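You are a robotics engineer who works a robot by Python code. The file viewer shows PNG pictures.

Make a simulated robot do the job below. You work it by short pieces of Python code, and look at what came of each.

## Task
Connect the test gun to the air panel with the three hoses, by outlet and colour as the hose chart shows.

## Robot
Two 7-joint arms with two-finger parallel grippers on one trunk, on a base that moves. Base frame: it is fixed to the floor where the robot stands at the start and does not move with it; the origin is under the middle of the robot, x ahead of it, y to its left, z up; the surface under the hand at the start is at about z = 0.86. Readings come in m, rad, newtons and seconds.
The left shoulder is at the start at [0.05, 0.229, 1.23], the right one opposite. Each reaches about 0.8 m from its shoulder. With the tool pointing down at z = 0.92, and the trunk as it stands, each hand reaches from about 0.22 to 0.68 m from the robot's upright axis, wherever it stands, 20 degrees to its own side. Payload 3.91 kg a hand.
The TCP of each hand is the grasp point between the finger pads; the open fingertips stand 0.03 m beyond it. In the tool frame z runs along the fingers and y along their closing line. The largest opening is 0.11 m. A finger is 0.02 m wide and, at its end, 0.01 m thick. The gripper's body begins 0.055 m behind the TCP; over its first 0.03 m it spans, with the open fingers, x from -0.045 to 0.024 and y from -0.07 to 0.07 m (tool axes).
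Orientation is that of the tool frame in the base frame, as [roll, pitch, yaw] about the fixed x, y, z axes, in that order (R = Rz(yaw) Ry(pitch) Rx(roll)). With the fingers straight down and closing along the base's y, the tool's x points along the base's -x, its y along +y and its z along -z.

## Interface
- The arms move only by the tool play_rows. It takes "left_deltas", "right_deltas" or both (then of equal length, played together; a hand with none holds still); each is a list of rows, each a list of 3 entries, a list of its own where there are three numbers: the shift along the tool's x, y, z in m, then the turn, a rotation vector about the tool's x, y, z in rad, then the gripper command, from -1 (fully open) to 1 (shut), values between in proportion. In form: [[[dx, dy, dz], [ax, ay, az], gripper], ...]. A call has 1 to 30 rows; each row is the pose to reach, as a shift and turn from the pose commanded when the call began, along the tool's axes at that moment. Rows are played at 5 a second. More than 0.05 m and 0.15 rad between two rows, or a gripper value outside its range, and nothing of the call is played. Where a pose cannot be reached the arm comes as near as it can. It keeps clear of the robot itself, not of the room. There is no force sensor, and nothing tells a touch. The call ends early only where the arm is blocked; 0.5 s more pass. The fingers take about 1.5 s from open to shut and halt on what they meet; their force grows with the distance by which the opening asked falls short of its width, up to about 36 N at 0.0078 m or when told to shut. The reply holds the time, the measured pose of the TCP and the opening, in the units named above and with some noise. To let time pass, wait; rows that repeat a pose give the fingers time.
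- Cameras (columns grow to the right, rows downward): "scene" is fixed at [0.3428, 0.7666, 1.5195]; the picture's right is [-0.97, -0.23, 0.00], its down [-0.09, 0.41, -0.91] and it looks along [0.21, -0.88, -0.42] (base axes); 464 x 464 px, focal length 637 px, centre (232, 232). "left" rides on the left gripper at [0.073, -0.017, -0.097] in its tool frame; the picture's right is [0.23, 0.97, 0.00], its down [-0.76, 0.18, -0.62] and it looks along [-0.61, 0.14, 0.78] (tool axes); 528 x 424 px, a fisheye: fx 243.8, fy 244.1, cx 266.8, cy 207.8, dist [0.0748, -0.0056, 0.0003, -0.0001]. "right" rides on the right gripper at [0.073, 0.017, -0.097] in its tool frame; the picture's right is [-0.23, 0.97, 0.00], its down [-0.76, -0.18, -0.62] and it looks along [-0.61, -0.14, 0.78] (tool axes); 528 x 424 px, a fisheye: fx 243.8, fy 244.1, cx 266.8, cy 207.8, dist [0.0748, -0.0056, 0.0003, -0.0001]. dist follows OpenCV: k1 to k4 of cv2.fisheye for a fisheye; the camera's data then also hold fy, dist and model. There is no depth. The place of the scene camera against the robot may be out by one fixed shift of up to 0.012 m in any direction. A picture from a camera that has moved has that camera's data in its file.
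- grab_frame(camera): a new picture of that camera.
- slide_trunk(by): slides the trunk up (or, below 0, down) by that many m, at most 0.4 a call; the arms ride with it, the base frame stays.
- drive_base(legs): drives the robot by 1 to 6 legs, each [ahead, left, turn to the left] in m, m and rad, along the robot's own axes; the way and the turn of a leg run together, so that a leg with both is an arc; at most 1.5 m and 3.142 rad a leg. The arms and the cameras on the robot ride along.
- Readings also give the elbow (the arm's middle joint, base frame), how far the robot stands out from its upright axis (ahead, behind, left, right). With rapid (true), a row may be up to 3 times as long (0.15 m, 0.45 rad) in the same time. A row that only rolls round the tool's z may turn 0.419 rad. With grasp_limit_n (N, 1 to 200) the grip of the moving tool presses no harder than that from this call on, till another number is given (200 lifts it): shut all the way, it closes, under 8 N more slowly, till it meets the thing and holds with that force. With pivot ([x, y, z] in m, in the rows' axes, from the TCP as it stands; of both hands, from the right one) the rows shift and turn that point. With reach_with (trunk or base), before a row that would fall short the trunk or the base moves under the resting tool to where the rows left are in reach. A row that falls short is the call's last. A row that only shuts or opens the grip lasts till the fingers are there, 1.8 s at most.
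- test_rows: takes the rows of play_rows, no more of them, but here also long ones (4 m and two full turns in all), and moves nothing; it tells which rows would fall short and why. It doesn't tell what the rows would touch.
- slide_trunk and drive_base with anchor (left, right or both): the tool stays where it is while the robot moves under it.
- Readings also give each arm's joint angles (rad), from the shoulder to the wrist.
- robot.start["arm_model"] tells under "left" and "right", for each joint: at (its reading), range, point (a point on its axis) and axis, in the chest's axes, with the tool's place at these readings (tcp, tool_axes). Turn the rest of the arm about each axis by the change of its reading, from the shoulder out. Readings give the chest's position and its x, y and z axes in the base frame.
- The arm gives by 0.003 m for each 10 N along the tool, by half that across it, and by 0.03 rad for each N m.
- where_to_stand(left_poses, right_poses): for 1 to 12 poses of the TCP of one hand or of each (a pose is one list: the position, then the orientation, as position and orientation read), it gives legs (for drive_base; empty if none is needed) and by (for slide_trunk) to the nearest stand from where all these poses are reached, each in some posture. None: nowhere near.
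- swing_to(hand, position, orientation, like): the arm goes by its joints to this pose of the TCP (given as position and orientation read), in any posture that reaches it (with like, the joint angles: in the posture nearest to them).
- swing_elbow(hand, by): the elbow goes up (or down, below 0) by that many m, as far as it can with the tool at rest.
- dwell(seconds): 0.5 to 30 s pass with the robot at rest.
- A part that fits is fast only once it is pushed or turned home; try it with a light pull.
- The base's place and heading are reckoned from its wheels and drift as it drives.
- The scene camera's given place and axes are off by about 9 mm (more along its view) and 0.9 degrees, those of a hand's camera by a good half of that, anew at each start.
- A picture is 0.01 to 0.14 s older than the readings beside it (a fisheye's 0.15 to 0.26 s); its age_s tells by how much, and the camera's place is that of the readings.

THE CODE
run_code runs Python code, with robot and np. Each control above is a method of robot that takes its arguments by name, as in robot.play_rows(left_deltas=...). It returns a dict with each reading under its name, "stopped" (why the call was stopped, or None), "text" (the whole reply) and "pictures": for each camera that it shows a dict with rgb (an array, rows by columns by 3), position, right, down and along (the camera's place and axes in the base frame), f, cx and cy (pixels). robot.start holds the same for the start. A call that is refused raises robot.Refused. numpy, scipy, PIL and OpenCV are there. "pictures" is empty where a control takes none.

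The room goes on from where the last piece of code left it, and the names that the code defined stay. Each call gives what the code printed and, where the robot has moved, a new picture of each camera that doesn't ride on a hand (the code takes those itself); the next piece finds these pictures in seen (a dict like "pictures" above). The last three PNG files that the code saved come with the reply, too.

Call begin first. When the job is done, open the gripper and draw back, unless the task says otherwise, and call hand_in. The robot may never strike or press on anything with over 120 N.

Request:
begin()

```text
The code runs in /workdir/runs/start0.
clock: 0.0
left_position: [0.3478, -0.0568, 1.2809]
left_orientation: [3.141, 0.0, -3.14]
left_gripper_width: 0.1099
left_joint angles: [1.972, 0.035, -1.23, 1.477, 1.965, -1.934, 1.585]
left_elbow: [0.3331, 0.2193, 1.3558]
right_position: [0.3296, -0.4358, 1.2483]
right_orientation: [3.141, 0.0, -3.141]
right_gripper_width: 0.1102
right_joint angles: [0.171, 2.023, 0.166, 1.824, 2.1, -1.768, 0.305]
right_elbow: [0.0471, -0.5076, 1.3685]
trunk travel left (down, up): [-0.45, 0.053]
robot x, y, heading: [0.0017, 0.0025, 0.0]
stands out: [0.404, 0.295, 0.295, 0.575]
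chest position: [-0.0013, -0.0003, 1.2302]
chest axes: [[1.0, 0.0, 0.0], [0.0, 1.0, 0.0], [0.0, 0.0, 1.0]]
at 0 s; pictures: scene
```

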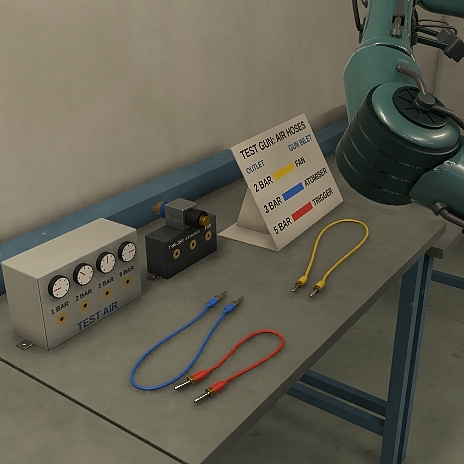

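```python
from PIL import Image
import cv2, json
print(robot.start.keys())
print(json.dumps(robot.start['arm_model'], default=str))
def save(p,name,scale=2,crop=None):
    im=Image.fromarray(p['rgb'] if isinstance(p,dict) else p)
    if crop: im=im.crop(crop)
    im=im.resize((int(im.width*scale),int(im.height*scale)),Image.LANCZOS)
    im.save(name)
s=robot.grab_frame(camera='scene'); print(s.keys()); print(s['text'])
save(s['pictures']['scene'],'scene.png',2.5)
l=robot.grab_frame(camera='left'); print({k:v for k,v in l['pictures']['left'].items() if k!='rgb'})
save(l['pictures']['left'],'left.png')
r=robot.grab_frame(camera='right')
save(r['pictures']['right'],'right.png')
```

```text
dict_keys(['stopped', 'text', 'clock', 'left_position', 'left_orientation', 'left_gripper_width', 'left_joint angles', 'left_elbow', 'right_position', 'right_orientation', 'right_gripper_width', 'right_joint angles', 'right_elbow', 'trunk travel left (down, up)', 'robot x, y, heading', 'stands out', 'chest position', 'chest axes', 'pictures', 'arm_model'])
{"left": {"at": [1.97222, 0.03456, -1.23046, 1.47602, 1.96454, -1.93417, 1.58458], "range": [[-1.15192, 2.96706], [-0.40143, 2.56563], [-2.56563, 2.56563], [0.03491, 2.51327], [-2.86234, 2.86234], [-2.00713, 2.00713], [-3.00197, 3.00197]], "point": [[0.05, 0.1646, 0.0], [0.05, 0.229, 0.0], [0.1356, 0.2322, 0.0363], [0.3332, 0.2209, 0.1275], [0.3504, 0.1336, 0.1688], [0.3478, -0.057, 0.2413], [0.3478, -0.057, 0.1863]], "axis": [[0.0, -1.0, 0.0], [-0.3908, 0.0, 0.9205], [-0.9199, -0.0346, -0.3905], [0.379, -0.3336, -0.8632], [0.0128, 0.9346, -0.3555], [-0.9999, 0.0138, 0.0001], [0.0001, 0.0001, 1.0]], "slides": [false, false, false, false, false, false, false], "tcp": [0.3478, -0.057, 0.0513], "tool_axes": [[-1.0, 0.0, 0.0001], [0.0, 1.0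, -0.0001], [-0.0001, -0.0001, -1.0]]}, "right": {"at": [0.17157, 2.02284, 0.16511, 1.82439, 2.10033, -1.76802, 0.30578], "range": [[-1.15192, 2.96706], [-0.40143, 2.56563], [-2.56563, 2.56563], [0.03491, 2.51327], [-2.86234, 2.86234], [-2.00713, 2.00713], [-3.00197, 3.00197]], "point": [[0.05, -0.1646, 0.0], [0.05, -0.229, 0.0], [0.0431, -0.3127, 0.04], [0.0458, -0.5064, 0.1397], [0.1389, -0.4952, 0.1684], [0.3297, -0.4349, 0.2084], [0.3297, -0.4349, 0.1534]], "axis": [[0.0, -1.0, 0.0], [-0.9853, 0.0, -0.1707], [-0.0746, -0.8996, 0.4303], [-0.3134, 0.4308, 0.8463], [0.9351, 0.2952, 0.196], [0.301, -0.9536, 0.0], [0.0, 0.0, -1.0]], "slides": [false, false, false, false, false, false, false], "tcp": [0.3297, -0.4349, 0.0184], "tool_axes": [[-1.0, 0.0001, 0.0], [0.0001, 1.0, 0.0], [0.0, 0.0, -1.0]]}}
dict_keys(['stopped', 'text', 'taken', 'pictures'])
taken
{'position': array([ 0.2748, -0.0747,  1.3787]), 'right': array([-2.283e-01,  9.736e-01,  8.000e-04]), 'down': array([0.7615, 0.178 , 0.6233]), 'along': array([ 0.6067,  0.1428, -0.7819]), 'f': 243.8, 'cx': 266.8, 'cy': 207.8, 'fy': 244.1, 'dist': array([ 0.0748, -0.0056,  0.0003, -0.0001]), 'model': 'fisheye', 'age_s': 0.206}
at 0 s; pictures: scene.png, left.png, right.png
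```

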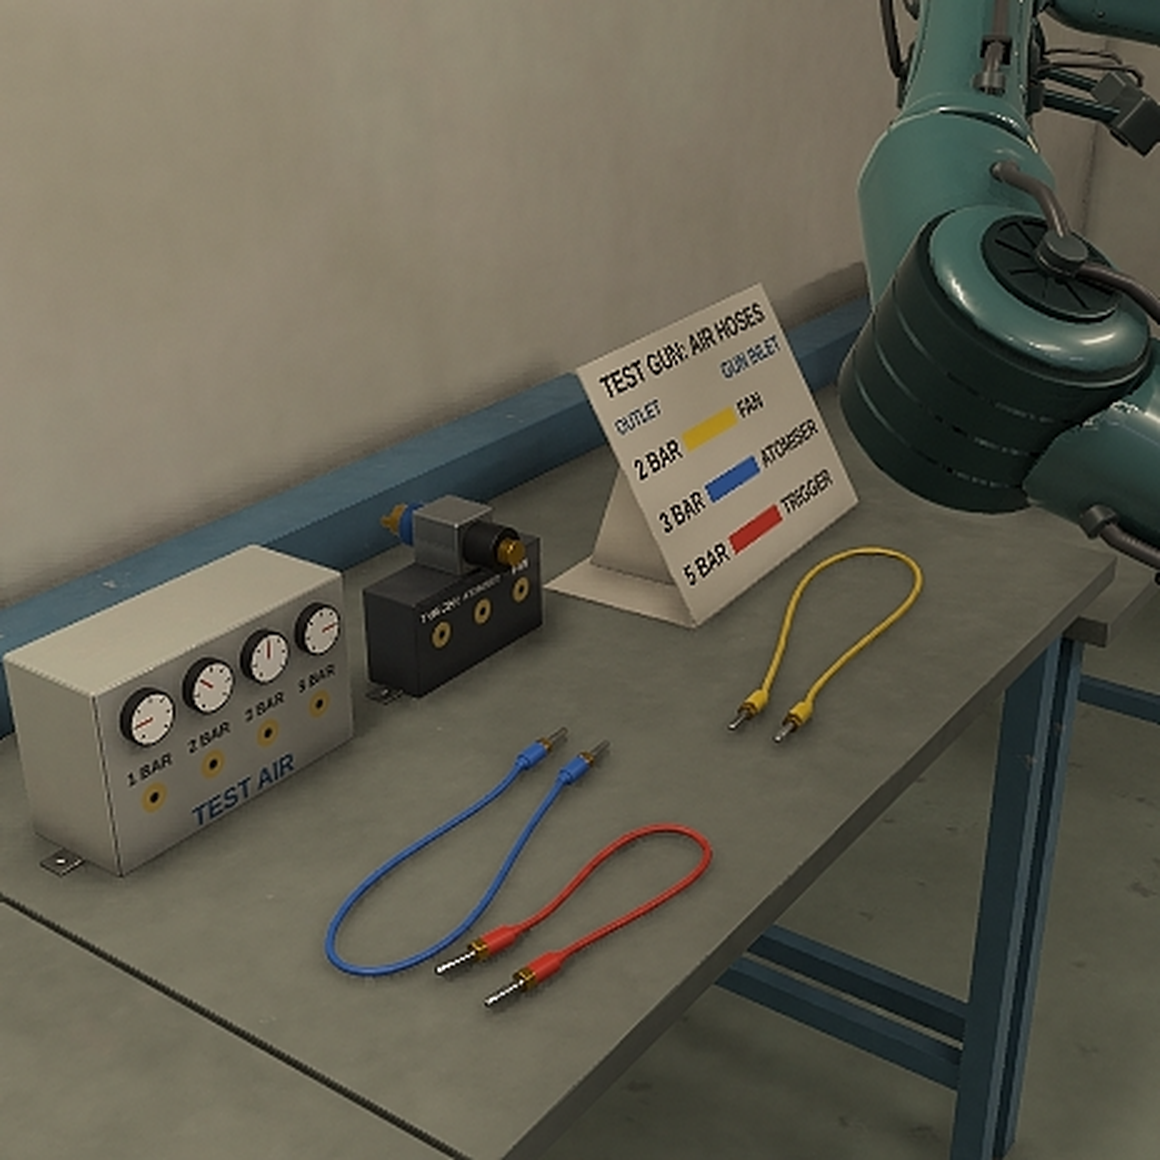

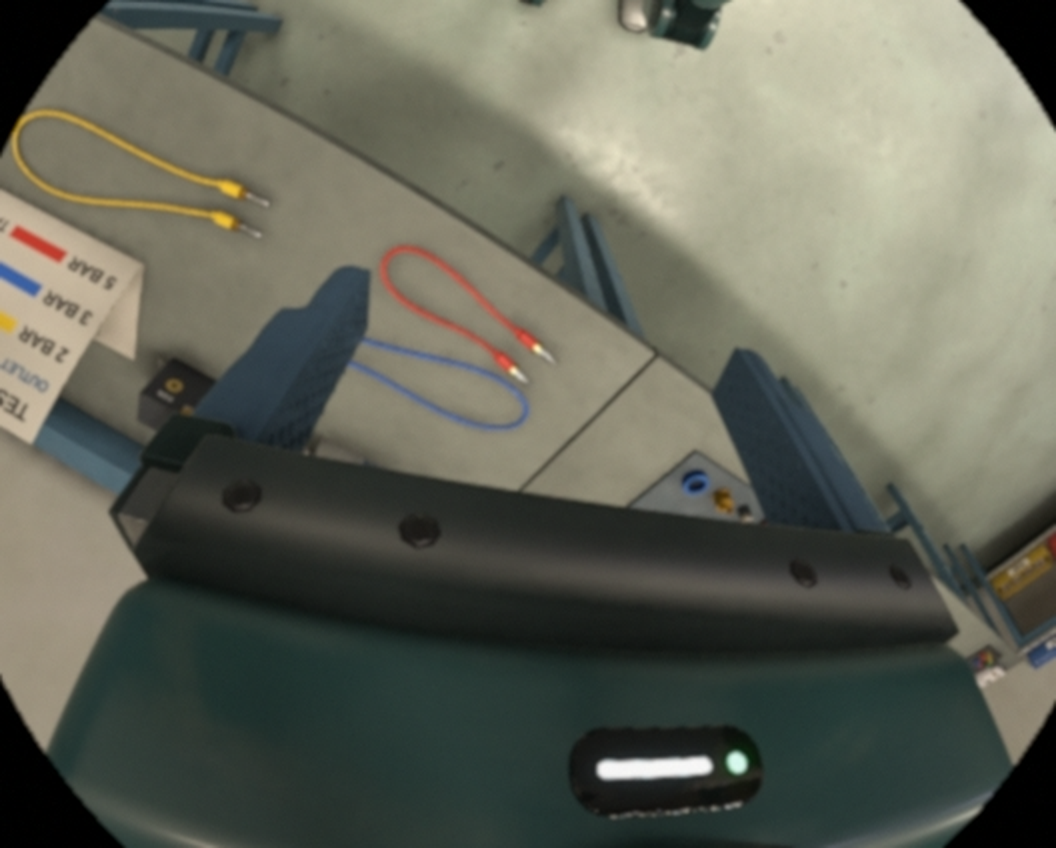

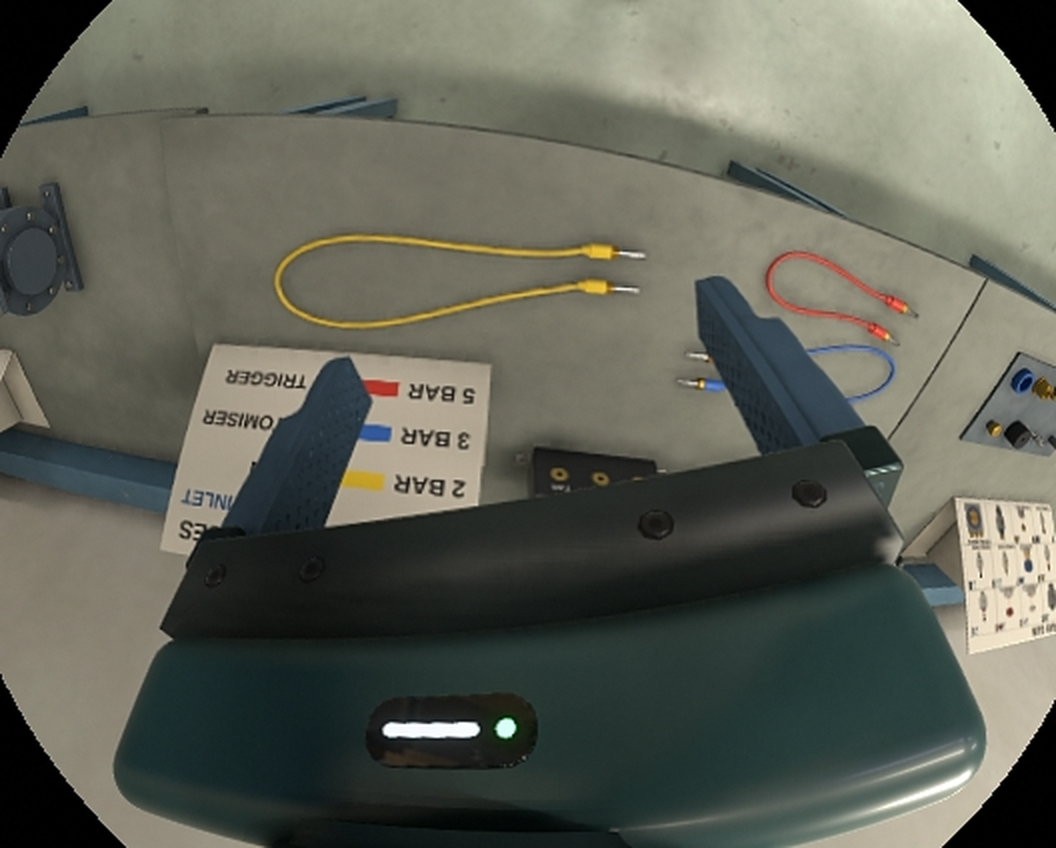

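```python
from scipy.spatial.transform import Rotation as Rot
def camR(p): return np.stack([p['right'],p['down'],p['along']],1).astype(float)
def ray(p,uv):
    uv=np.asarray(uv,float)
    x=(uv[...,0]-p['cx'])/p['f']; y=(uv[...,1]-p['cy'])/p.get('fy',p['f'])
    if p.get('model')=='fisheye':
        td=np.hypot(x,y); k=p['dist']; t=td.copy() if hasattr(td,'copy') else td
        for _ in range(12):
            t=td/(1+k[0]*t**2+k[1]*t**4+k[2]*t**6+k[3]*t**8)
        s=np.sin(t)/np.maximum(td,1e-9)
        d=np.stack([x*s,y*s,np.cos(t)],-1)
    else:
        d=np.stack([x,y,np.ones_like(x)],-1); d=d/np.linalg.norm(d,axis=-1,keepdims=True)
    return d@camR(p).T
def proj(p,P):
    q=(np.asarray(P,float)-p['position'])@camR(p)
    if p.get('model')=='fisheye':
        r=np.hypot(q[...,0],q[...,1]); t=np.arctan2(r,q[...,2]); k=p['dist']
        td=t*(1+k[0]*t**2+k[1]*t**4+k[2]*t**6+k[3]*t**8)
        s=td/np.maximum(r,1e-9)
        return np.stack([p['cx']+p['f']*q[...,0]*s,p['cy']+p['fy']*q[...,1]*s],-1)
    return np.stack([p['cx']+p['f']*q[...,0]/q[...,2],p['cy']+p['f']*q[...,1]/q[...,2]],-1)
def onz(p,uv,z):
    d=ray(p,uv); return p['position']+d*((z-p['position'][2])/d[...,2:3])
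def tri(obs):
    A=np.zeros((3,3));b=np.zeros(3)
    for p,uv in obs:
        d=ray(p,uv);M=np.eye(3)-np.outer(d,d);A+=M;b+=M@p['position']
    X=np.linalg.solve(A,b)
    return X,[np.round(proj(p,X)-np.array(uv),1).tolist() for p,uv in obs]
def topview(p,z,xr,yr,res=0.001,name=None,grid=0.05):
    xs=np.arange(xr[1],xr[0],-res); ys=np.arange(yr[1],yr[0],-res)
    X,Y=np.meshgrid(xs,ys,indexing='ij')
    uv=proj(p,np.stack([X,Y,np.full_like(X,z)],-1)).astype(np.float32)
    im=cv2.remap(p['rgb'],uv[...,0],uv[...,1],cv2.INTER_CUBIC)
    im=np.ascontiguousarray(im)
    if grid:
        for x in np.arange(np.ceil(xr[0]/grid)*grid,xr[1],grid):
            r=int(round((xr[1]-x)/res)); cv2.line(im,(0,r),(12,r),(255,255,0),1); cv2.putText(im,'%.2f'%x,(14,r+4),0,0.4,(255,255,0),1)
            for y in np.arange(np.ceil(yr[0]/grid)*grid,yr[1],grid):
                c=int(round((yr[1]-y)/res)); cv2.circle(im,(c,r),1,(0,255,255),-1)
        for y in np.arange(np.ceil(yr[0]/grid)*grid,yr[1],grid):
            c=int(round((yr[1]-y)/res)); cv2.line(im,(c,0),(c,12),(255,255,0),1); cv2.putText(im,'%.2f'%y,(c-16,24),0,0.4,(255,255,0),1)
    if name: Image.fromarray(im).save(name)
    return im
S0=s['pictures']['scene'];L0=l['pictures']['left'];R0=r['pictures']['right']
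print({k:v for k,v in S0.items() if k!='rgb'})
topview(S0,0.86,(0.2,0.95),(-0.75,0.35),name='t1.png');topview(R0,0.86,(0.2,0.95),(-0.75,0.35),name='t2.png');topview(L0,0.86,(0.2,0.95),(-0.75,0.35),name='t3.png')
print(tri([(S0,(729/2.5,729/2.5)),(R0,(638/2,290/2)),(L0,(261/2,235/2))]))
print(tri([(S0,(486/2.5,1005/2.5)),(R0,(916/2,316/2)),(L0,(553/2,361/2))]))
print(tri([(S0,(520/2.5,588/2.5)),(R0,(559/2,474/2)),(L0,(174/2,385/2))]))
```

```text
{'position': array([0.3428, 0.7666, 1.5195]), 'right': array([-0.974 , -0.2264,  0.    ]), 'down': array([-0.0947,  0.4077, -0.9082]), 'along': array([ 0.2056, -0.8846, -0.4185]), 'f': 637.4, 'cx': 232.0, 'cy': 232.0, 'age_s': 0.064}
(array([ 0.48441644, -0.35181404,  0.86786411]), [[-2.7, 0.8], [2.2, -1.6], [-3.2, -1.1]])
(array([0.58145419, 0.01501837, 0.86595066]), [[-2.6, 0.8], [2.5, -0.8], [-2.8, -1.1]])
(array([ 0.69212412, -0.48150905,  0.91337282]), [[-1.7, 0.6], [1.9, -0.2], [-2.5, -1.3]])
at 0 s; pictures: t1.png, t2.png, t3.png
```

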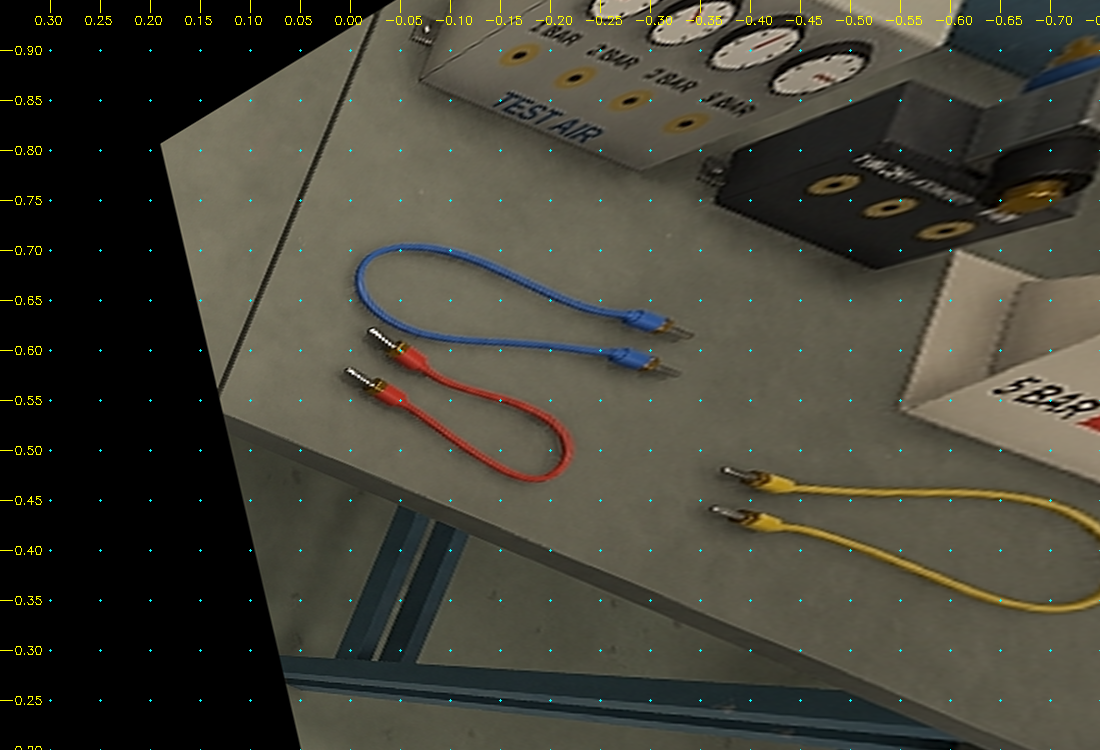

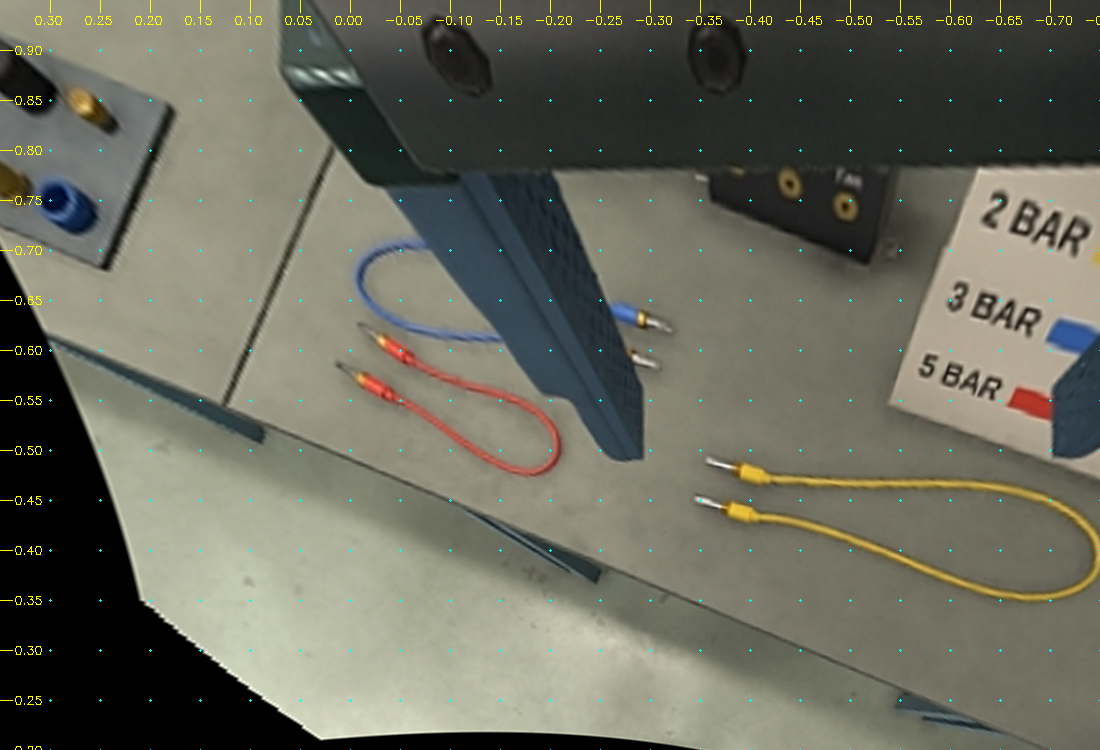

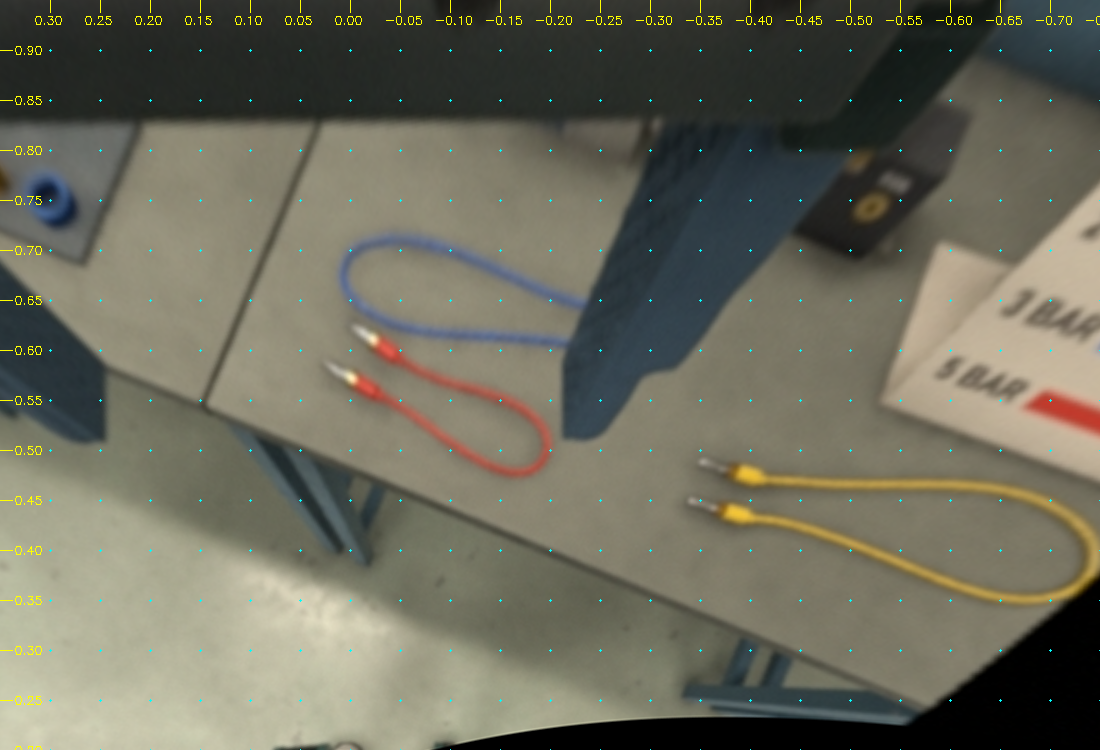

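```python
from scipy.optimize import least_squares
AM=robot.start['arm_model']
def fk(hand,q,full=False):
    m=AM[hand]; R=np.eye(3); t=np.zeros(3); pts=[]
    for i in range(7):
        a=np.array(m['axis'][i]);a=a/np.linalg.norm(a);p=np.array(m['point'][i])
        pts.append(R@p+t)
        Ri=cv2.Rodrigues(a*(q[i]-m['at'][i]))[0]
        t=t+R@(p-Ri@p); R=R@Ri
    P=R@np.array(m['tcp'])+t; RR=R@np.array(m['tool_axes']).T
    return (P,RR,np.array(pts)) if full else (P,RR)
def ik(hand,P,R,q0,w=0.002):
    rg=np.array(AM[hand]['range']); mid=rg.mean(1); hw=(rg[:,1]-rg[:,0])/2
    def f(q):
        p,r=fk(hand,q)
        return np.r_[(p-P),0.3*cv2.Rodrigues(r@R.T)[0].ravel(),w*((q-mid)/hw)**3]
    q0=np.clip(q0,rg[:,0]+1e-3,rg[:,1]-1e-3)
    o=least_squares(f,q0,bounds=(rg[:,0],rg[:,1]),max_nfev=60)
    return o.x,np.linalg.norm(o.fun[:6]),np.min(np.minimum(o.x-rg[:,0],rg[:,1]-o.x))
def Rtool(head,tilt,roll=0):
    # head: heading of the plug (deg), tilt: fingers lean forward from straight down (deg)
    h=np.radians(head);t=np.radians(tilt)
    z=np.array([np.sin(t),0,-np.cos(t)]);x=np.array([-np.cos(t),0,-np.sin(t)]);y=np.cross(z,x)
    return Rot.from_euler('z',h).as_matrix()@Rot.from_euler('x',np.radians(roll)).as_matrix()@np.stack([x,y,z],1)
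tg={'red':(0.56,0.19,0.89,83),'yel':(0.56,-0.2,0.89,95),'blue':(0.68,-0.02,0.89,-85),'2bar':(0.80,0.185,0.935,0),'fan':(0.80,-0.175,0.935,0),'2barb':(0.70,0.185,0.935,0)}
for bn,bt,cz in [(0.08,0.15,1.23),(0.08,0.25,1.23),(0.1,0.15,1.15)]:
    print(bn,bt,cz)
    for k,(n,t,z,h) in tg.items():
        q,e,m=ik('right',np.array([n-bn,t-bt,z-cz]),Rtool(h,30),np.array([0.6,0.8,0.2,1.3,1.5,-1.0,0.3]))
        print('  ',k,np.round(q,2),round(e,4),round(m,2),np.round(fk('right',q,True)[2][3]+[0,0,cz],2))
```

```text
0.08 0.15 1.23
   red [ 1.    0.32 -1.32  1.43  1.25 -1.07 -0.45] 0.0 0.72 [ 0.31 -0.31  1.07]
   yel [ 0.88  1.   -1.07  1.24  1.8  -1.34 -1.59] 0.0 0.66 [ 0.2  -0.48  1.12]
   blue [ 1.17  0.05 -1.32  0.66  0.69 -1.66  2.1 ] 0.0001 0.35 [ 0.34 -0.23  1.11]
   2bar [ 1.28 -0.38 -0.56  0.13  0.17 -0.92  0.56] 0.0312 0.02 [ 0.33 -0.1   1.16]
   fan [ 1.1   0.29 -0.45  0.56  0.54 -1.07 -0.02] 0.0 0.52 [ 0.32 -0.31  1.11]
   2barb [ 1.24 -0.02 -1.45  0.97  0.77 -1.21  1.09] 0.0 0.38 [ 0.34 -0.2   1.13]
0.08 0.25 1.23
   red [ 0.9   0.56 -1.18  1.57  1.31 -1.12 -0.62] 0.0 0.89 [ 0.27 -0.38  1.07]
   yel [ 0.94  0.99 -1.07  0.89  1.85 -1.49 -1.9 ] 0.0 0.52 [ 0.2  -0.48  1.13]
   blue [ 1.25  0.33 -1.55  0.85  0.93 -1.56  2.1 ] 0.0 0.45 [ 0.33 -0.31  1.14]
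   2bar [ 1.31 -0.18 -1.22  0.19  0.9  -0.91  0.46] 0.0008 0.15 [ 0.34 -0.15  1.16]
   fan [ 1.28  0.34 -0.33  0.14  0.61 -0.91 -0.37] 0.009 0.1 [ 0.34 -0.33  1.16]
   2barb [ 1.03  0.23 -1.11  1.24  0.57 -1.33  0.89] 0.0001 0.63 [ 0.32 -0.28  1.08]
0.1 0.15 1.15
   red [ 1.19  0.39 -1.38  1.64  1.35 -1.12 -0.27] 0.0 0.79 [ 0.32 -0.33  1.04]
   yel [ 1.05  1.16 -1.16  1.47  1.9  -1.4  -1.46] 0.0 0.61 [ 0.18 -0.51  1.09]
   blue [ 1.52  0.2  -1.83  1.02  1.28 -1.67  2.32] 0.0 0.34 [ 0.36 -0.27  1.13]
   2bar [ 1.43 -0.39 -0.88  0.15  0.54 -1.08  0.57] 0.0047 0.01 [ 0.33 -0.1   1.12]
   fan [ 1.27  0.57 -1.07  0.91  1.03 -1.16  0.27] 0.0 0.84 [ 0.31 -0.38  1.08]
   2barb [ 1.35  0.05 -1.39  1.18  0.83 -1.4   1.13] 0.0 0.45 [ 0.35 -0.22  1.08]
at 0 s; pictures: none, as the robot has not moved
```

```python
o=robot.drive_base(legs=[[0,0,-np.radians(23)],[0.12,0.19,0]])
print(o['text'])
def grab(c):
    return robot.grab_frame(camera=c)['pictures'][c]
R1=grab('right');L1=grab('left')
save(R1,'right.png');save(L1,'left.png')
```

```text
clock: 3.8
left_position: [0.4799, -0.0618, 1.2814]
left_orientation: [-3.141, 0.001, 2.736]
left_gripper_width: 0.1099
left_joint angles: [1.972, 0.035, -1.23, 1.477, 1.965, -1.934, 1.585]
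left_elbow: [0.5744, 0.198, 1.3557]
right_position: [0.3146, -0.4023, 1.2487]
right_orientation: [-3.14, -0.001, 2.736]
right_gripper_width: 0.1102
right_joint angles: [0.171, 2.023, 0.166, 1.824, 2.1, -1.768, 0.305]
right_elbow: [0.0272, -0.3547, 1.3675]
trunk travel left (down, up): [-0.45, 0.053]
robot x, y, heading: [0.184, 0.1277, -0.404]
stands out: [0.404, 0.295, 0.295, 0.575]
chest position: [0.182, 0.1271, 1.2299]
chest axes: [[0.9192, -0.3938, -0.0002], [0.3938, 0.9192, -0.0003], [0.0002, 0.0002, 1.0]]
at 4 s; pictures: scene, right.png, left.png
```

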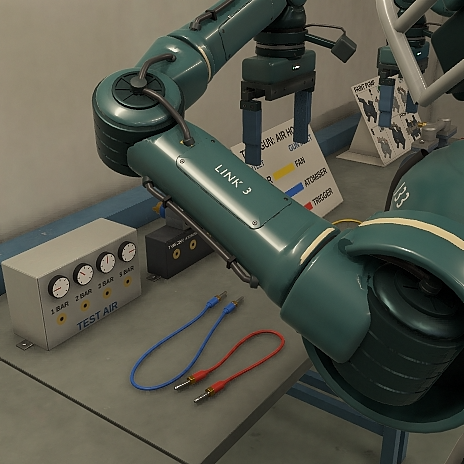

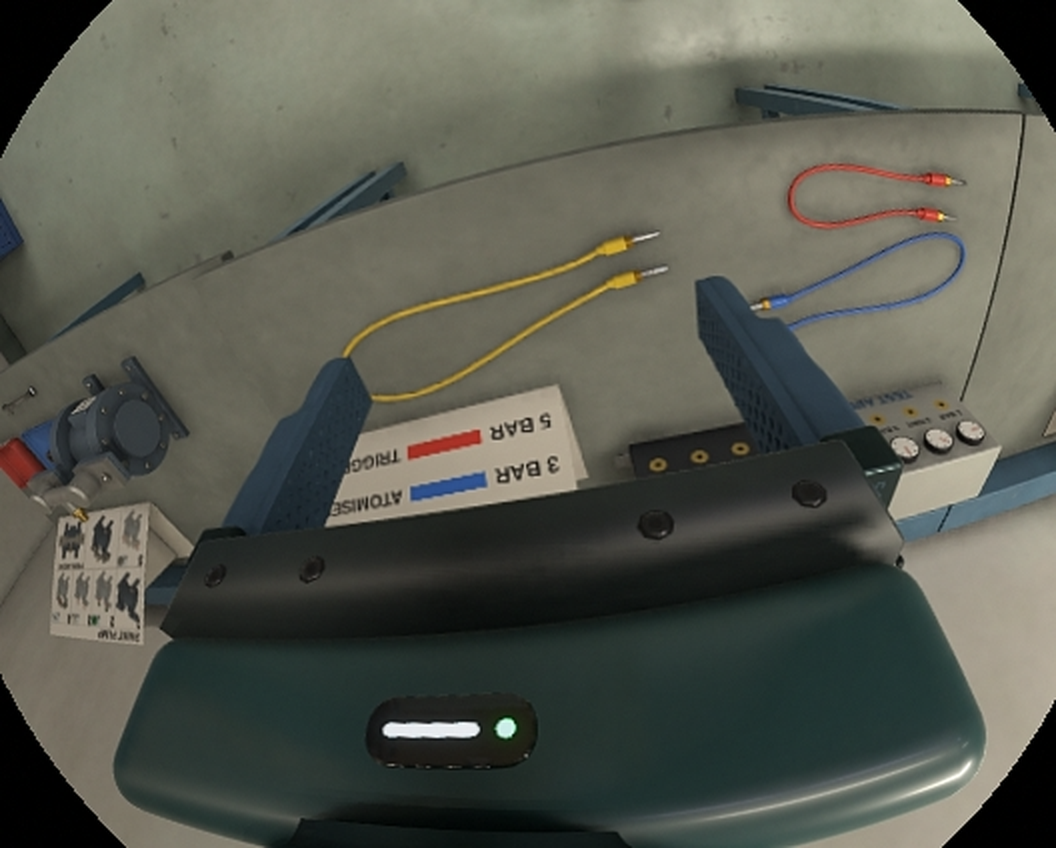

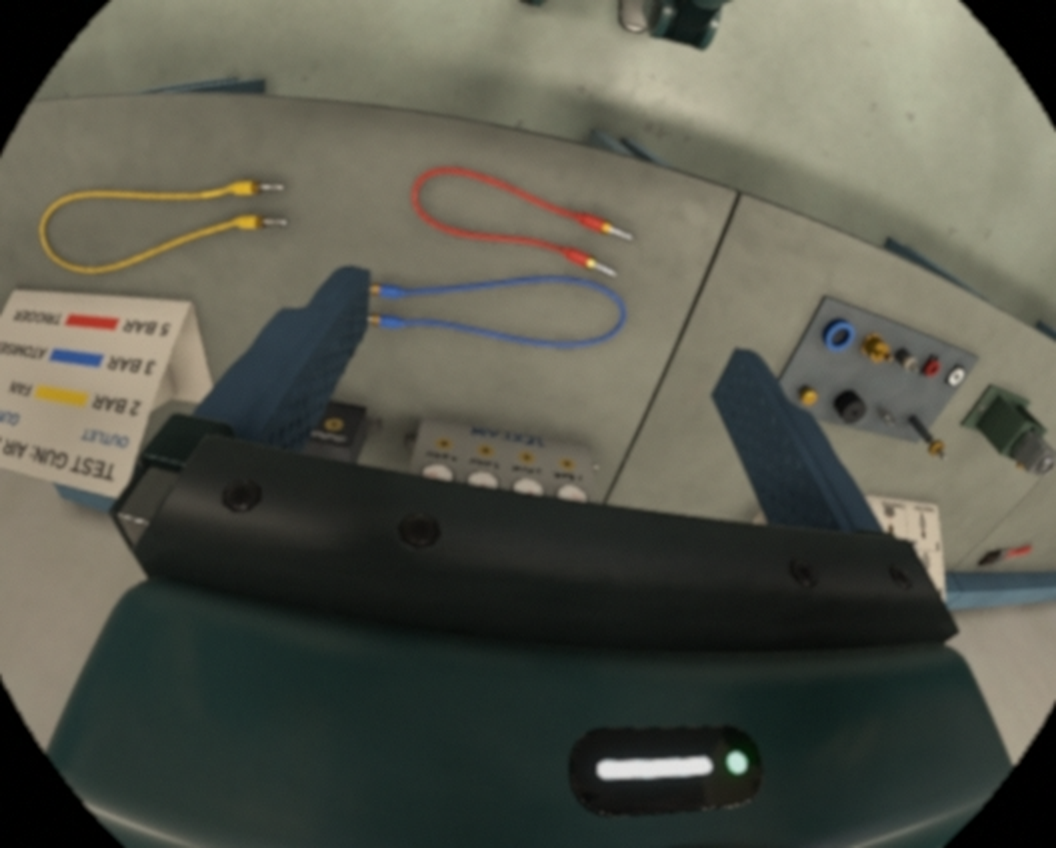

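```python
WR=Rot.from_euler('z',np.radians(-23)).as_matrix()   # bench frame (n,t,z) -> base
ST={}; CMD={}; GR={'left':-1.0,'right':-1.0}
def upd(o):
    for k,v in o.items():
        if k not in('pictures',): ST[k]=v
    return o
def pose(h):
    return WR.T@np.array(ST[h+'_position']), WR.T@Rot.from_euler('xyz',ST[h+'_orientation']).as_matrix()
def sync(h): CMD[h]=pose(h)
def toW(p):
    p=dict(p)
    for k in('position','right','down','along'): p[k]=WR.T@np.array(p[k],float)
    return p
def grab(c):
    p=toW(robot.grab_frame(camera=c)['pictures'][c]); p['cam']=c
    if c!='scene': p['tool']=pose(c); p['q']=list(ST[c+'_joint angles'])
    return p
def gw(w): return float(np.clip(1-2*w/0.11,-1,1))
def mkrows(h,wps,step=0.03,astep=0.1,grip=None):
    P0,R0=CMD[h]; Pa,Ra=P0,R0; rows=[]; g=GR[h] if grip is None else grip
    for P,R in wps:
        P=np.array(P,float); R=Ra if R is None else R
        rv=Rot.from_matrix(Ra.T@R).as_rotvec()
        n=int(max(1,np.ceil(np.linalg.norm(P-Pa)/step-1e-6),np.ceil(np.linalg.norm(rv)/astep)))
        for i in range(1,n+1):
            rows.append((Pa+(P-Pa)*i/n, Ra@Rot.from_rotvec(rv*i/n).as_matrix(), g))
        Pa,Ra=P,R
    return rows
def rel(h,rows):
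    P0,R0=CMD[h]
    return [[(R0.T@(P-P0)).tolist(),Rot.from_matrix(R0.T@R).as_rotvec().tolist(),float(g)] for P,R,g in rows]
def show(h):
    P,R=pose(h); Pc,Rc=CMD[h]
    print(h,'P',np.round(P,4),'err mm',np.round((P-Pc)*1000,1),'rot err deg',np.round(np.degrees(Rot.from_matrix(R@Rc.T).as_rotvec()),2),'w',ST[h+'_gripper_width'],'q',np.round(ST[h+'_joint angles'],2),'elb',np.round(WR.T@np.array(ST[h+'_elbow']),2),'t',ST['clock'])
def play(h,rows,quiet=False,**kw):
    for i in range(0,len(rows),30):
        ch=rows[i:i+30]
        o=upd(robot.play_rows(**{h+'_deltas':rel(h,ch)},**kw))
        GR[h]=ch[-1][2]
        if o['stopped']:
            print('STOPPED',o['stopped']); CMD[h]=ch[-1][:2]; show(h); sync(h); return False
        CMD[h]=ch[-1][:2]
    if not quiet: show(h)
    return True
def go(h,P,R=None,step=0.03,astep=0.1,grip=None,**kw): return play(h,mkrows(h,[(P,R)],step,astep,grip),**kw)
def path(h,wps,step=0.03,astep=0.1,grip=None,**kw): return play(h,mkrows(h,wps,step,astep,grip),**kw)
def test(h,wps):
    rows=mkrows(h,wps,10,1.0)
    o=robot.test_rows(**{h+'_deltas':rel(h,rows)}); print(o['text'])
def grip(h,g,n=1,**kw): return play(h,[(CMD[h][0],CMD[h][1],g)]*n,**kw)
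def swing(h,P,R,like=None):
    kw={} if like is None else {'like':[float(x) for x in like]}
    o=upd(robot.swing_to(hand=h,position=(WR@np.array(P)).tolist(),orientation=Rot.from_matrix(WR@R).as_euler('xyz').tolist(),**kw))
    if o['stopped']: print('STOPPED',o['stopped'])
    CMD[h]=(np.array(P,float),R); show(h)
    if o['stopped']: sync(h)
def chest(): return WR.T@np.array(ST['chest position'])
upd(o); sync('left'); sync('right'); show('left'); show('right'); print(chest())
for h,P,R,q0 in [('left',[0.5,0.5,1.15],Rtool(0,20),[0.8,0.5,-0.8,1.6,1.0,-1.0,0.3]),('right',[0.62,-0.05,1.08],Rtool(0,30),[0.9,0.6,-1.1,1.6,1.0,-1.2,0.3])]:
    print(ik(h,np.array(P)-chest(),R,np.array(q0)))
    test(h,[(P,R)])
```

```text
left P [0.4659 0.1306 1.2814] err mm [0. 0. 0.] rot err deg [0. 0. 0.] w 0.1099 q [ 1.97  0.04 -1.23  1.48  1.96 -1.93  1.58] elb [0.45 0.41 1.36] t 3.8
right P [ 0.4468 -0.2474  1.2487] err mm [0. 0. 0.] rot err deg [0. 0. 0.] w 0.1102 q [ 0.17  2.02  0.17  1.82  2.1  -1.77  0.3 ] elb [ 0.16 -0.32  1.37] t 3.8
[0.11786996 0.18810923 1.2299    ]
(array([ 1.79447252,  1.38079029, -1.43073288,  2.25987248,  1.56336436,
       -1.59885768,  0.87723549]), np.float64(1.4305471941418628e-05), np.float64(0.2533975248017186))
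every row is in reach
(array([ 1.54958835,  1.01263258, -1.49632037,  2.0234799 ,  1.13638115,
       -1.35210114,  1.04843654]), np.float64(5.249466666084255e-06), np.float64(0.48979009772267323))
every row is in reach
at 4 s; pictures: scene
```

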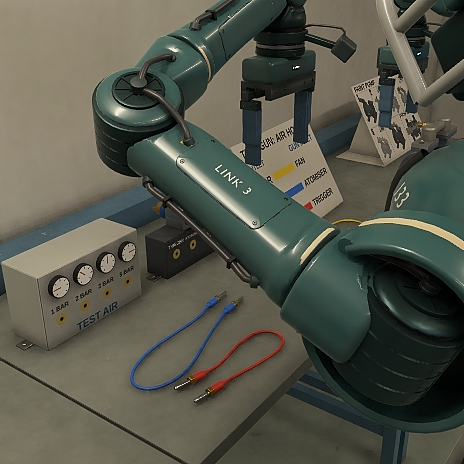

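```python
go('left',[0.48,0.55,1.05],Rtool(-20,35))
go('right',[0.62,-0.05,1.06],Rtool(0,30))
p=grab('right'); save(p,'right.png'); V=[p]
```

```text
left P [0.4795 0.5499 1.0509] err mm [-0.5 -0.1  0.9] rot err deg [-0.03  0.13 -0.  ] w 0.1099 q [ 1.52  1.84 -1.6   2.36  1.39 -0.9   0.23] elb [0.11 0.72 1.23] t 7.4
right P [ 0.6197 -0.0488  1.0594] err mm [-0.3  1.2 -0.6] rot err deg [ 0.08  0.15 -0.19] w 0.1102 q [-0.83  2.39  0.62  2.02  1.34 -0.79  1.29] elb [ 0.35 -0.24  1.37] t 10.2
at 10 s; pictures: scene, right.png
```

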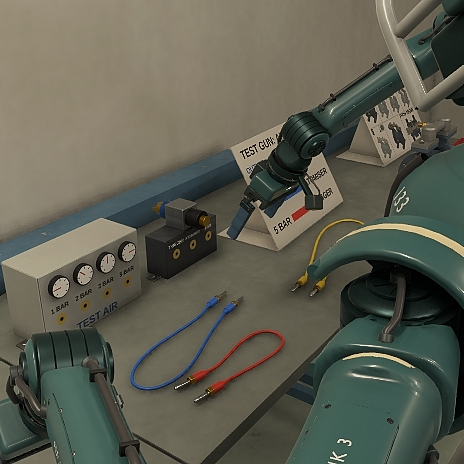

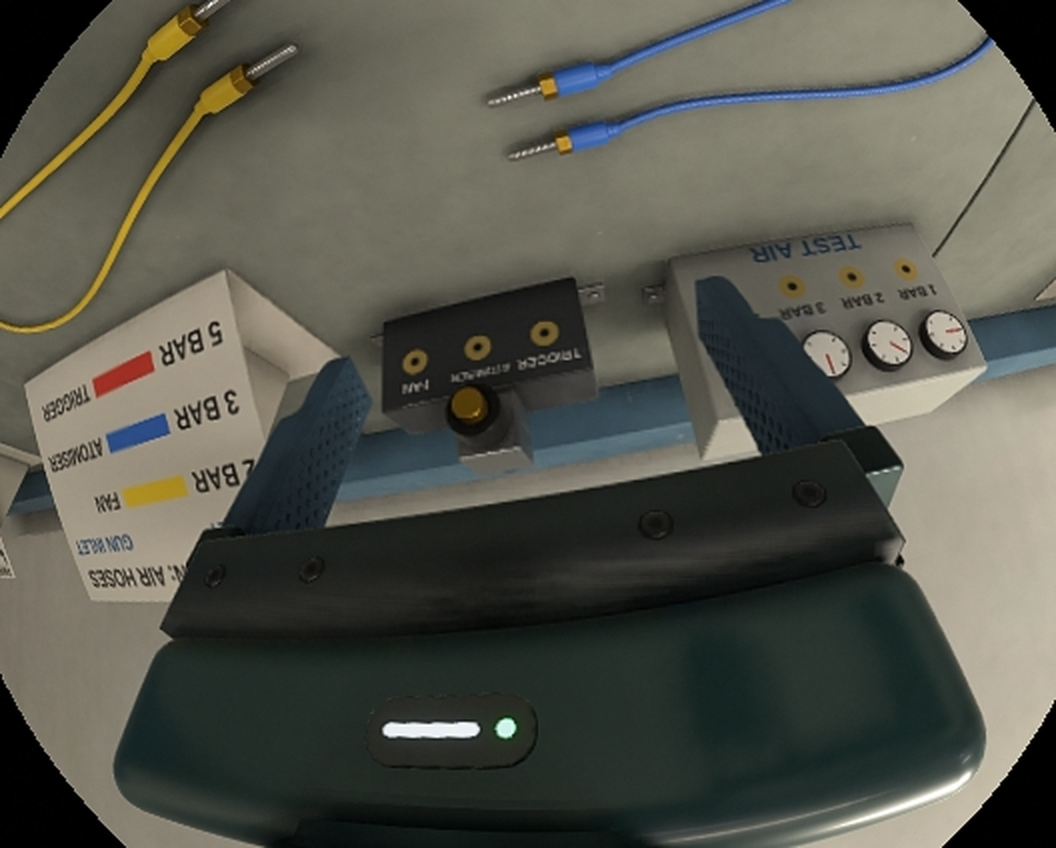

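```python
o=upd(robot.swing_elbow(hand='right',by=-0.2)); print(o['stopped']); show('right')
o=upd(robot.swing_elbow(hand='left',by=-0.2)); print(o['stopped']); show('left')
views=[([0.70,0.0,0.99],Rtool(0,30)),([0.70,0.14,0.99],Rtool(0,30)),([0.72,0.10,0.97],Rtool(-25,30)),([0.72,-0.03,0.97],Rtool(25,30)),([0.72,-0.12,0.97],Rtool(0,30)),([0.68,0.0,1.02],Rtool(0,40,20)),([0.68,0.0,1.02],Rtool(0,20,-20))]
test('right',views)
```

```text
None
right P [ 0.6205 -0.0487  1.0608] err mm [0.5 1.3 0.8] rot err deg [-0.08  0.09 -0.23] w 0.1102 q [-1.16  2.19  1.07  2.02  1.22 -1.08  1.18] elb [ 0.35 -0.28  1.29] t 11.4
None
left P [0.4789 0.5498 1.0506] err mm [-1.1 -0.2  0.6] rot err deg [-0.01  0.18  0.06] w 0.1099 q [ 2.86  2.22 -2.56  2.36  1.2  -1.54  0.05] elb [0.14 0.67 1.05] t 13.8
right hand would fall short: row 1, 2, 3, 4, 7 (row 1: joint 1, 2 at its end (1 is at the shoulder); short by 0.02 m and 0.0 rad; another posture of the arm reaches the last pose; with reach_with the robot looks for a place from which the rows are in reach)
at 14 s; pictures: scene
```

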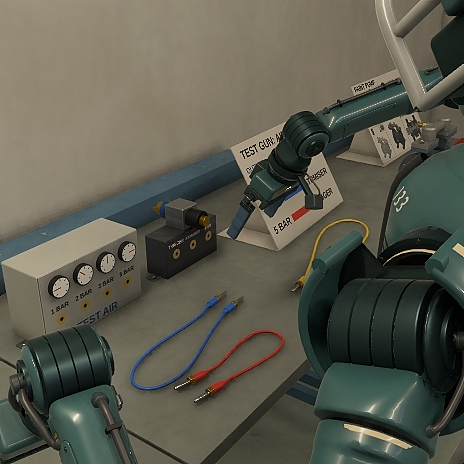

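```python
go('right',[0.58,-0.05,1.17],Rtool(0,30))
q,e,m=ik('right',np.array([0.58,-0.05,1.17])-chest(),Rtool(0,30),np.array([1.3,0.8,-1.3,2.0,1.0,-1.3,0.8]));print(q,e,m)
swing('right',[0.58,-0.05,1.17],Rtool(0,30),like=q)
go('left',[0.50,0.55,1.15],Rtool(-20,35))
q,e,m=ik('left',np.array([0.50,0.55,1.15])-chest(),Rtool(-20,35),np.array([1.0,0.8,-1.0,2.0,1.0,-1.3,0.3]));print(q,e,m)
```

```text
right P [ 0.5795 -0.0498  1.171 ] err mm [-0.5  0.2  1. ] rot err deg [ 0.03  0.03 -0.16] w 0.1102 q [-0.73  2.17  0.97  2.11  1.56 -1.19  1.09] elb [ 0.3  -0.29  1.36] t 15.1
[ 1.90239471  1.06088541 -1.56574646  2.11371024  1.40605178 -1.4803773
  1.06014323] 7.733214355506156e-06 0.399559757371009
right P [ 0.5795 -0.0497  1.171 ] err mm [-0.5  0.3  1. ] rot err deg [-0.02 -0.08  0.04] w 0.1102 q [ 1.86  1.05 -1.51  2.11  1.4  -1.5   1.06] elb [ 0.33 -0.3   1.27] t 20.4
left P [0.4997 0.5512 1.1488] err mm [-0.3  1.2 -1.2] rot err deg [-0.06  0.32  0.11] w 0.1099 q [ 2.7   1.77 -2.29  2.26  1.55 -1.41  0.23] elb [0.17 0.73 1.18] t 21.6
[ 0.99277512  1.7896704  -0.7631212   2.26273286  1.6962384  -1.07792472
  0.21046656] 1.315481648405012e-05 0.25053714076322464
at 22 s; pictures: scene
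```

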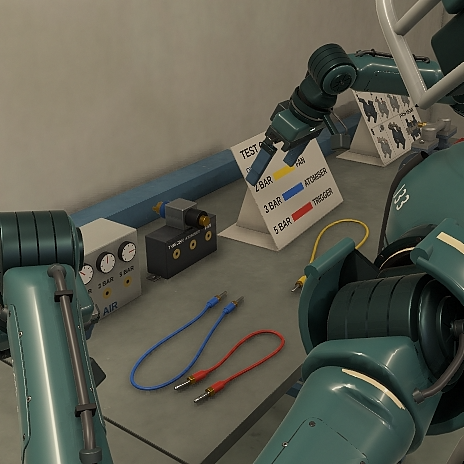

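```python
PL=np.array([0.56,0.55,1.08]);RL=Rtool(-20,50)
for q0 in ([0.3,0.6,-0.3,1.9,1.0,-0.8,0.0],[0.5,1.0,-0.6,1.9,1.5,-0.8,0.0]):
    q,e,m=ik('left',PL-chest(),RL,np.array(q0),w=0.0005);print(np.round(q,2),e,m,fk('left',q,True)[2][3]+chest())
test('right',views)
```

```text
[-0.13  1.02  0.38  2.19  1.18 -1.17  0.04] 7.491425801207523e-07 0.32056524146081955 [0.16660613 0.68528336 1.07086697]
[-0.25  1.15  0.41  2.19  1.23 -1.04  0.1 ] 9.184891829517823e-07 0.3205638916236251 [0.15712256 0.70363153 1.1083357 ]
every row is in reach
at 22 s; pictures: scene
```

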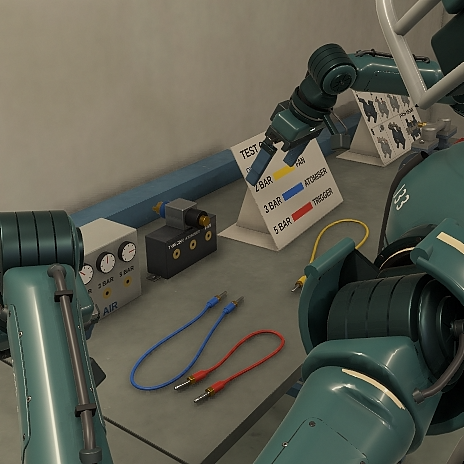

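```python
PL=np.array([0.54,0.55,1.10])
swing('left',PL,RL,like=[0.1,0.9,0.2,2.15,1.18,-1.1,0.04])
for P,R in views:
    if not go('right',P,R): break
    upd(robot.dwell(seconds=0.5))
    V.append(grab('right'))
def mosaic(ims,name,cols=2,scale=1):
    h,w=ims[0].shape[:2]; rows=(len(ims)+cols-1)//cols
    M=np.zeros((rows*h,cols*w,3),np.uint8)
    for i,im in enumerate(ims): M[(i//cols)*h:(i//cols+1)*h,(i%cols)*w:(i%cols+1)*w]=im
    save(M,name,scale)
mosaic([v['rgb'][:300] for v in V[:4]],'m1.png',2,1.4);mosaic([v['rgb'][:300] for v in V[4:]],'m2.png',2,1.4)
```

```text
left P [0.5393 0.5495 1.1008] err mm [-0.7 -0.5  0.8] rot err deg [-0.06  0.12  0.05] w 0.1099 q [-0.45  1.2   0.65  2.26  1.3  -1.04  0.13] elb [0.14 0.71 1.13] t 27.8
right P [0.6991 0.0013 0.9893] err mm [-0.9  1.3 -0.7] rot err deg [-0.02 -0.02  0.04] w 0.1102 q [ 1.48  0.71 -1.68  1.65  1.02 -1.13  1.09] elb [ 0.41 -0.23  1.21] t 29.9
right P [0.6998 0.1398 0.9901] err mm [-0.2 -0.2  0.1] rot err deg [-0.02 -0.02  0.04] w 0.1102 q [ 1.47  0.33 -1.67  1.48  0.98 -1.24  1.28] elb [ 0.47 -0.12  1.2 ] t 31.9
right P [0.7194 0.1007 0.9699] err mm [-0.6  0.7 -0.1] rot err deg [ 0.13 -0.02 -0.15] w 0.1102 q [ 1.42  0.27 -1.65  1.31  0.93 -1.39  1.58] elb [ 0.47 -0.1   1.18] t 33.8
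right P [ 0.72   -0.0315  0.9704] err mm [ 0.  -1.5  0.4] rot err deg [ 0.13 -0.22 -0.  ] w 0.1102 q [ 1.42  0.78 -1.66  1.48  1.3  -0.87  0.35] elb [ 0.4  -0.24  1.2 ] t 36.6
right P [ 0.7199 -0.1203  0.9694] err mm [-0.1 -0.3 -0.6] rot err deg [ 0.13 -0.2  -0.16] w 0.1102 q [ 1.45  0.9  -1.69  1.51  1.14 -0.94  0.77] elb [ 0.37 -0.27  1.2 ] t 38.4
right P [ 6.7980e-01 -7.0000e-04  1.0219e+00] err mm [-0.2 -0.7  1.9] rot err deg [ 0.1   0.18 -0.  ] w 0.1102 q [ 1.36  0.93 -1.55  1.86  0.91 -0.84  1.28] elb [ 0.37 -0.28  1.19] t 40.5
right P [ 6.7930e-01 -4.0000e-04  1.0215e+00] err mm [-0.7 -0.4  1.5] rot err deg [-0.03  0.18 -0.  ] w 0.1102 q [ 1.59  0.53 -1.74  1.57  1.11 -1.52  1.01] elb [ 0.45 -0.18  1.24] t 43.0
at 43 s; pictures: scene, m1.png, m2.png
```

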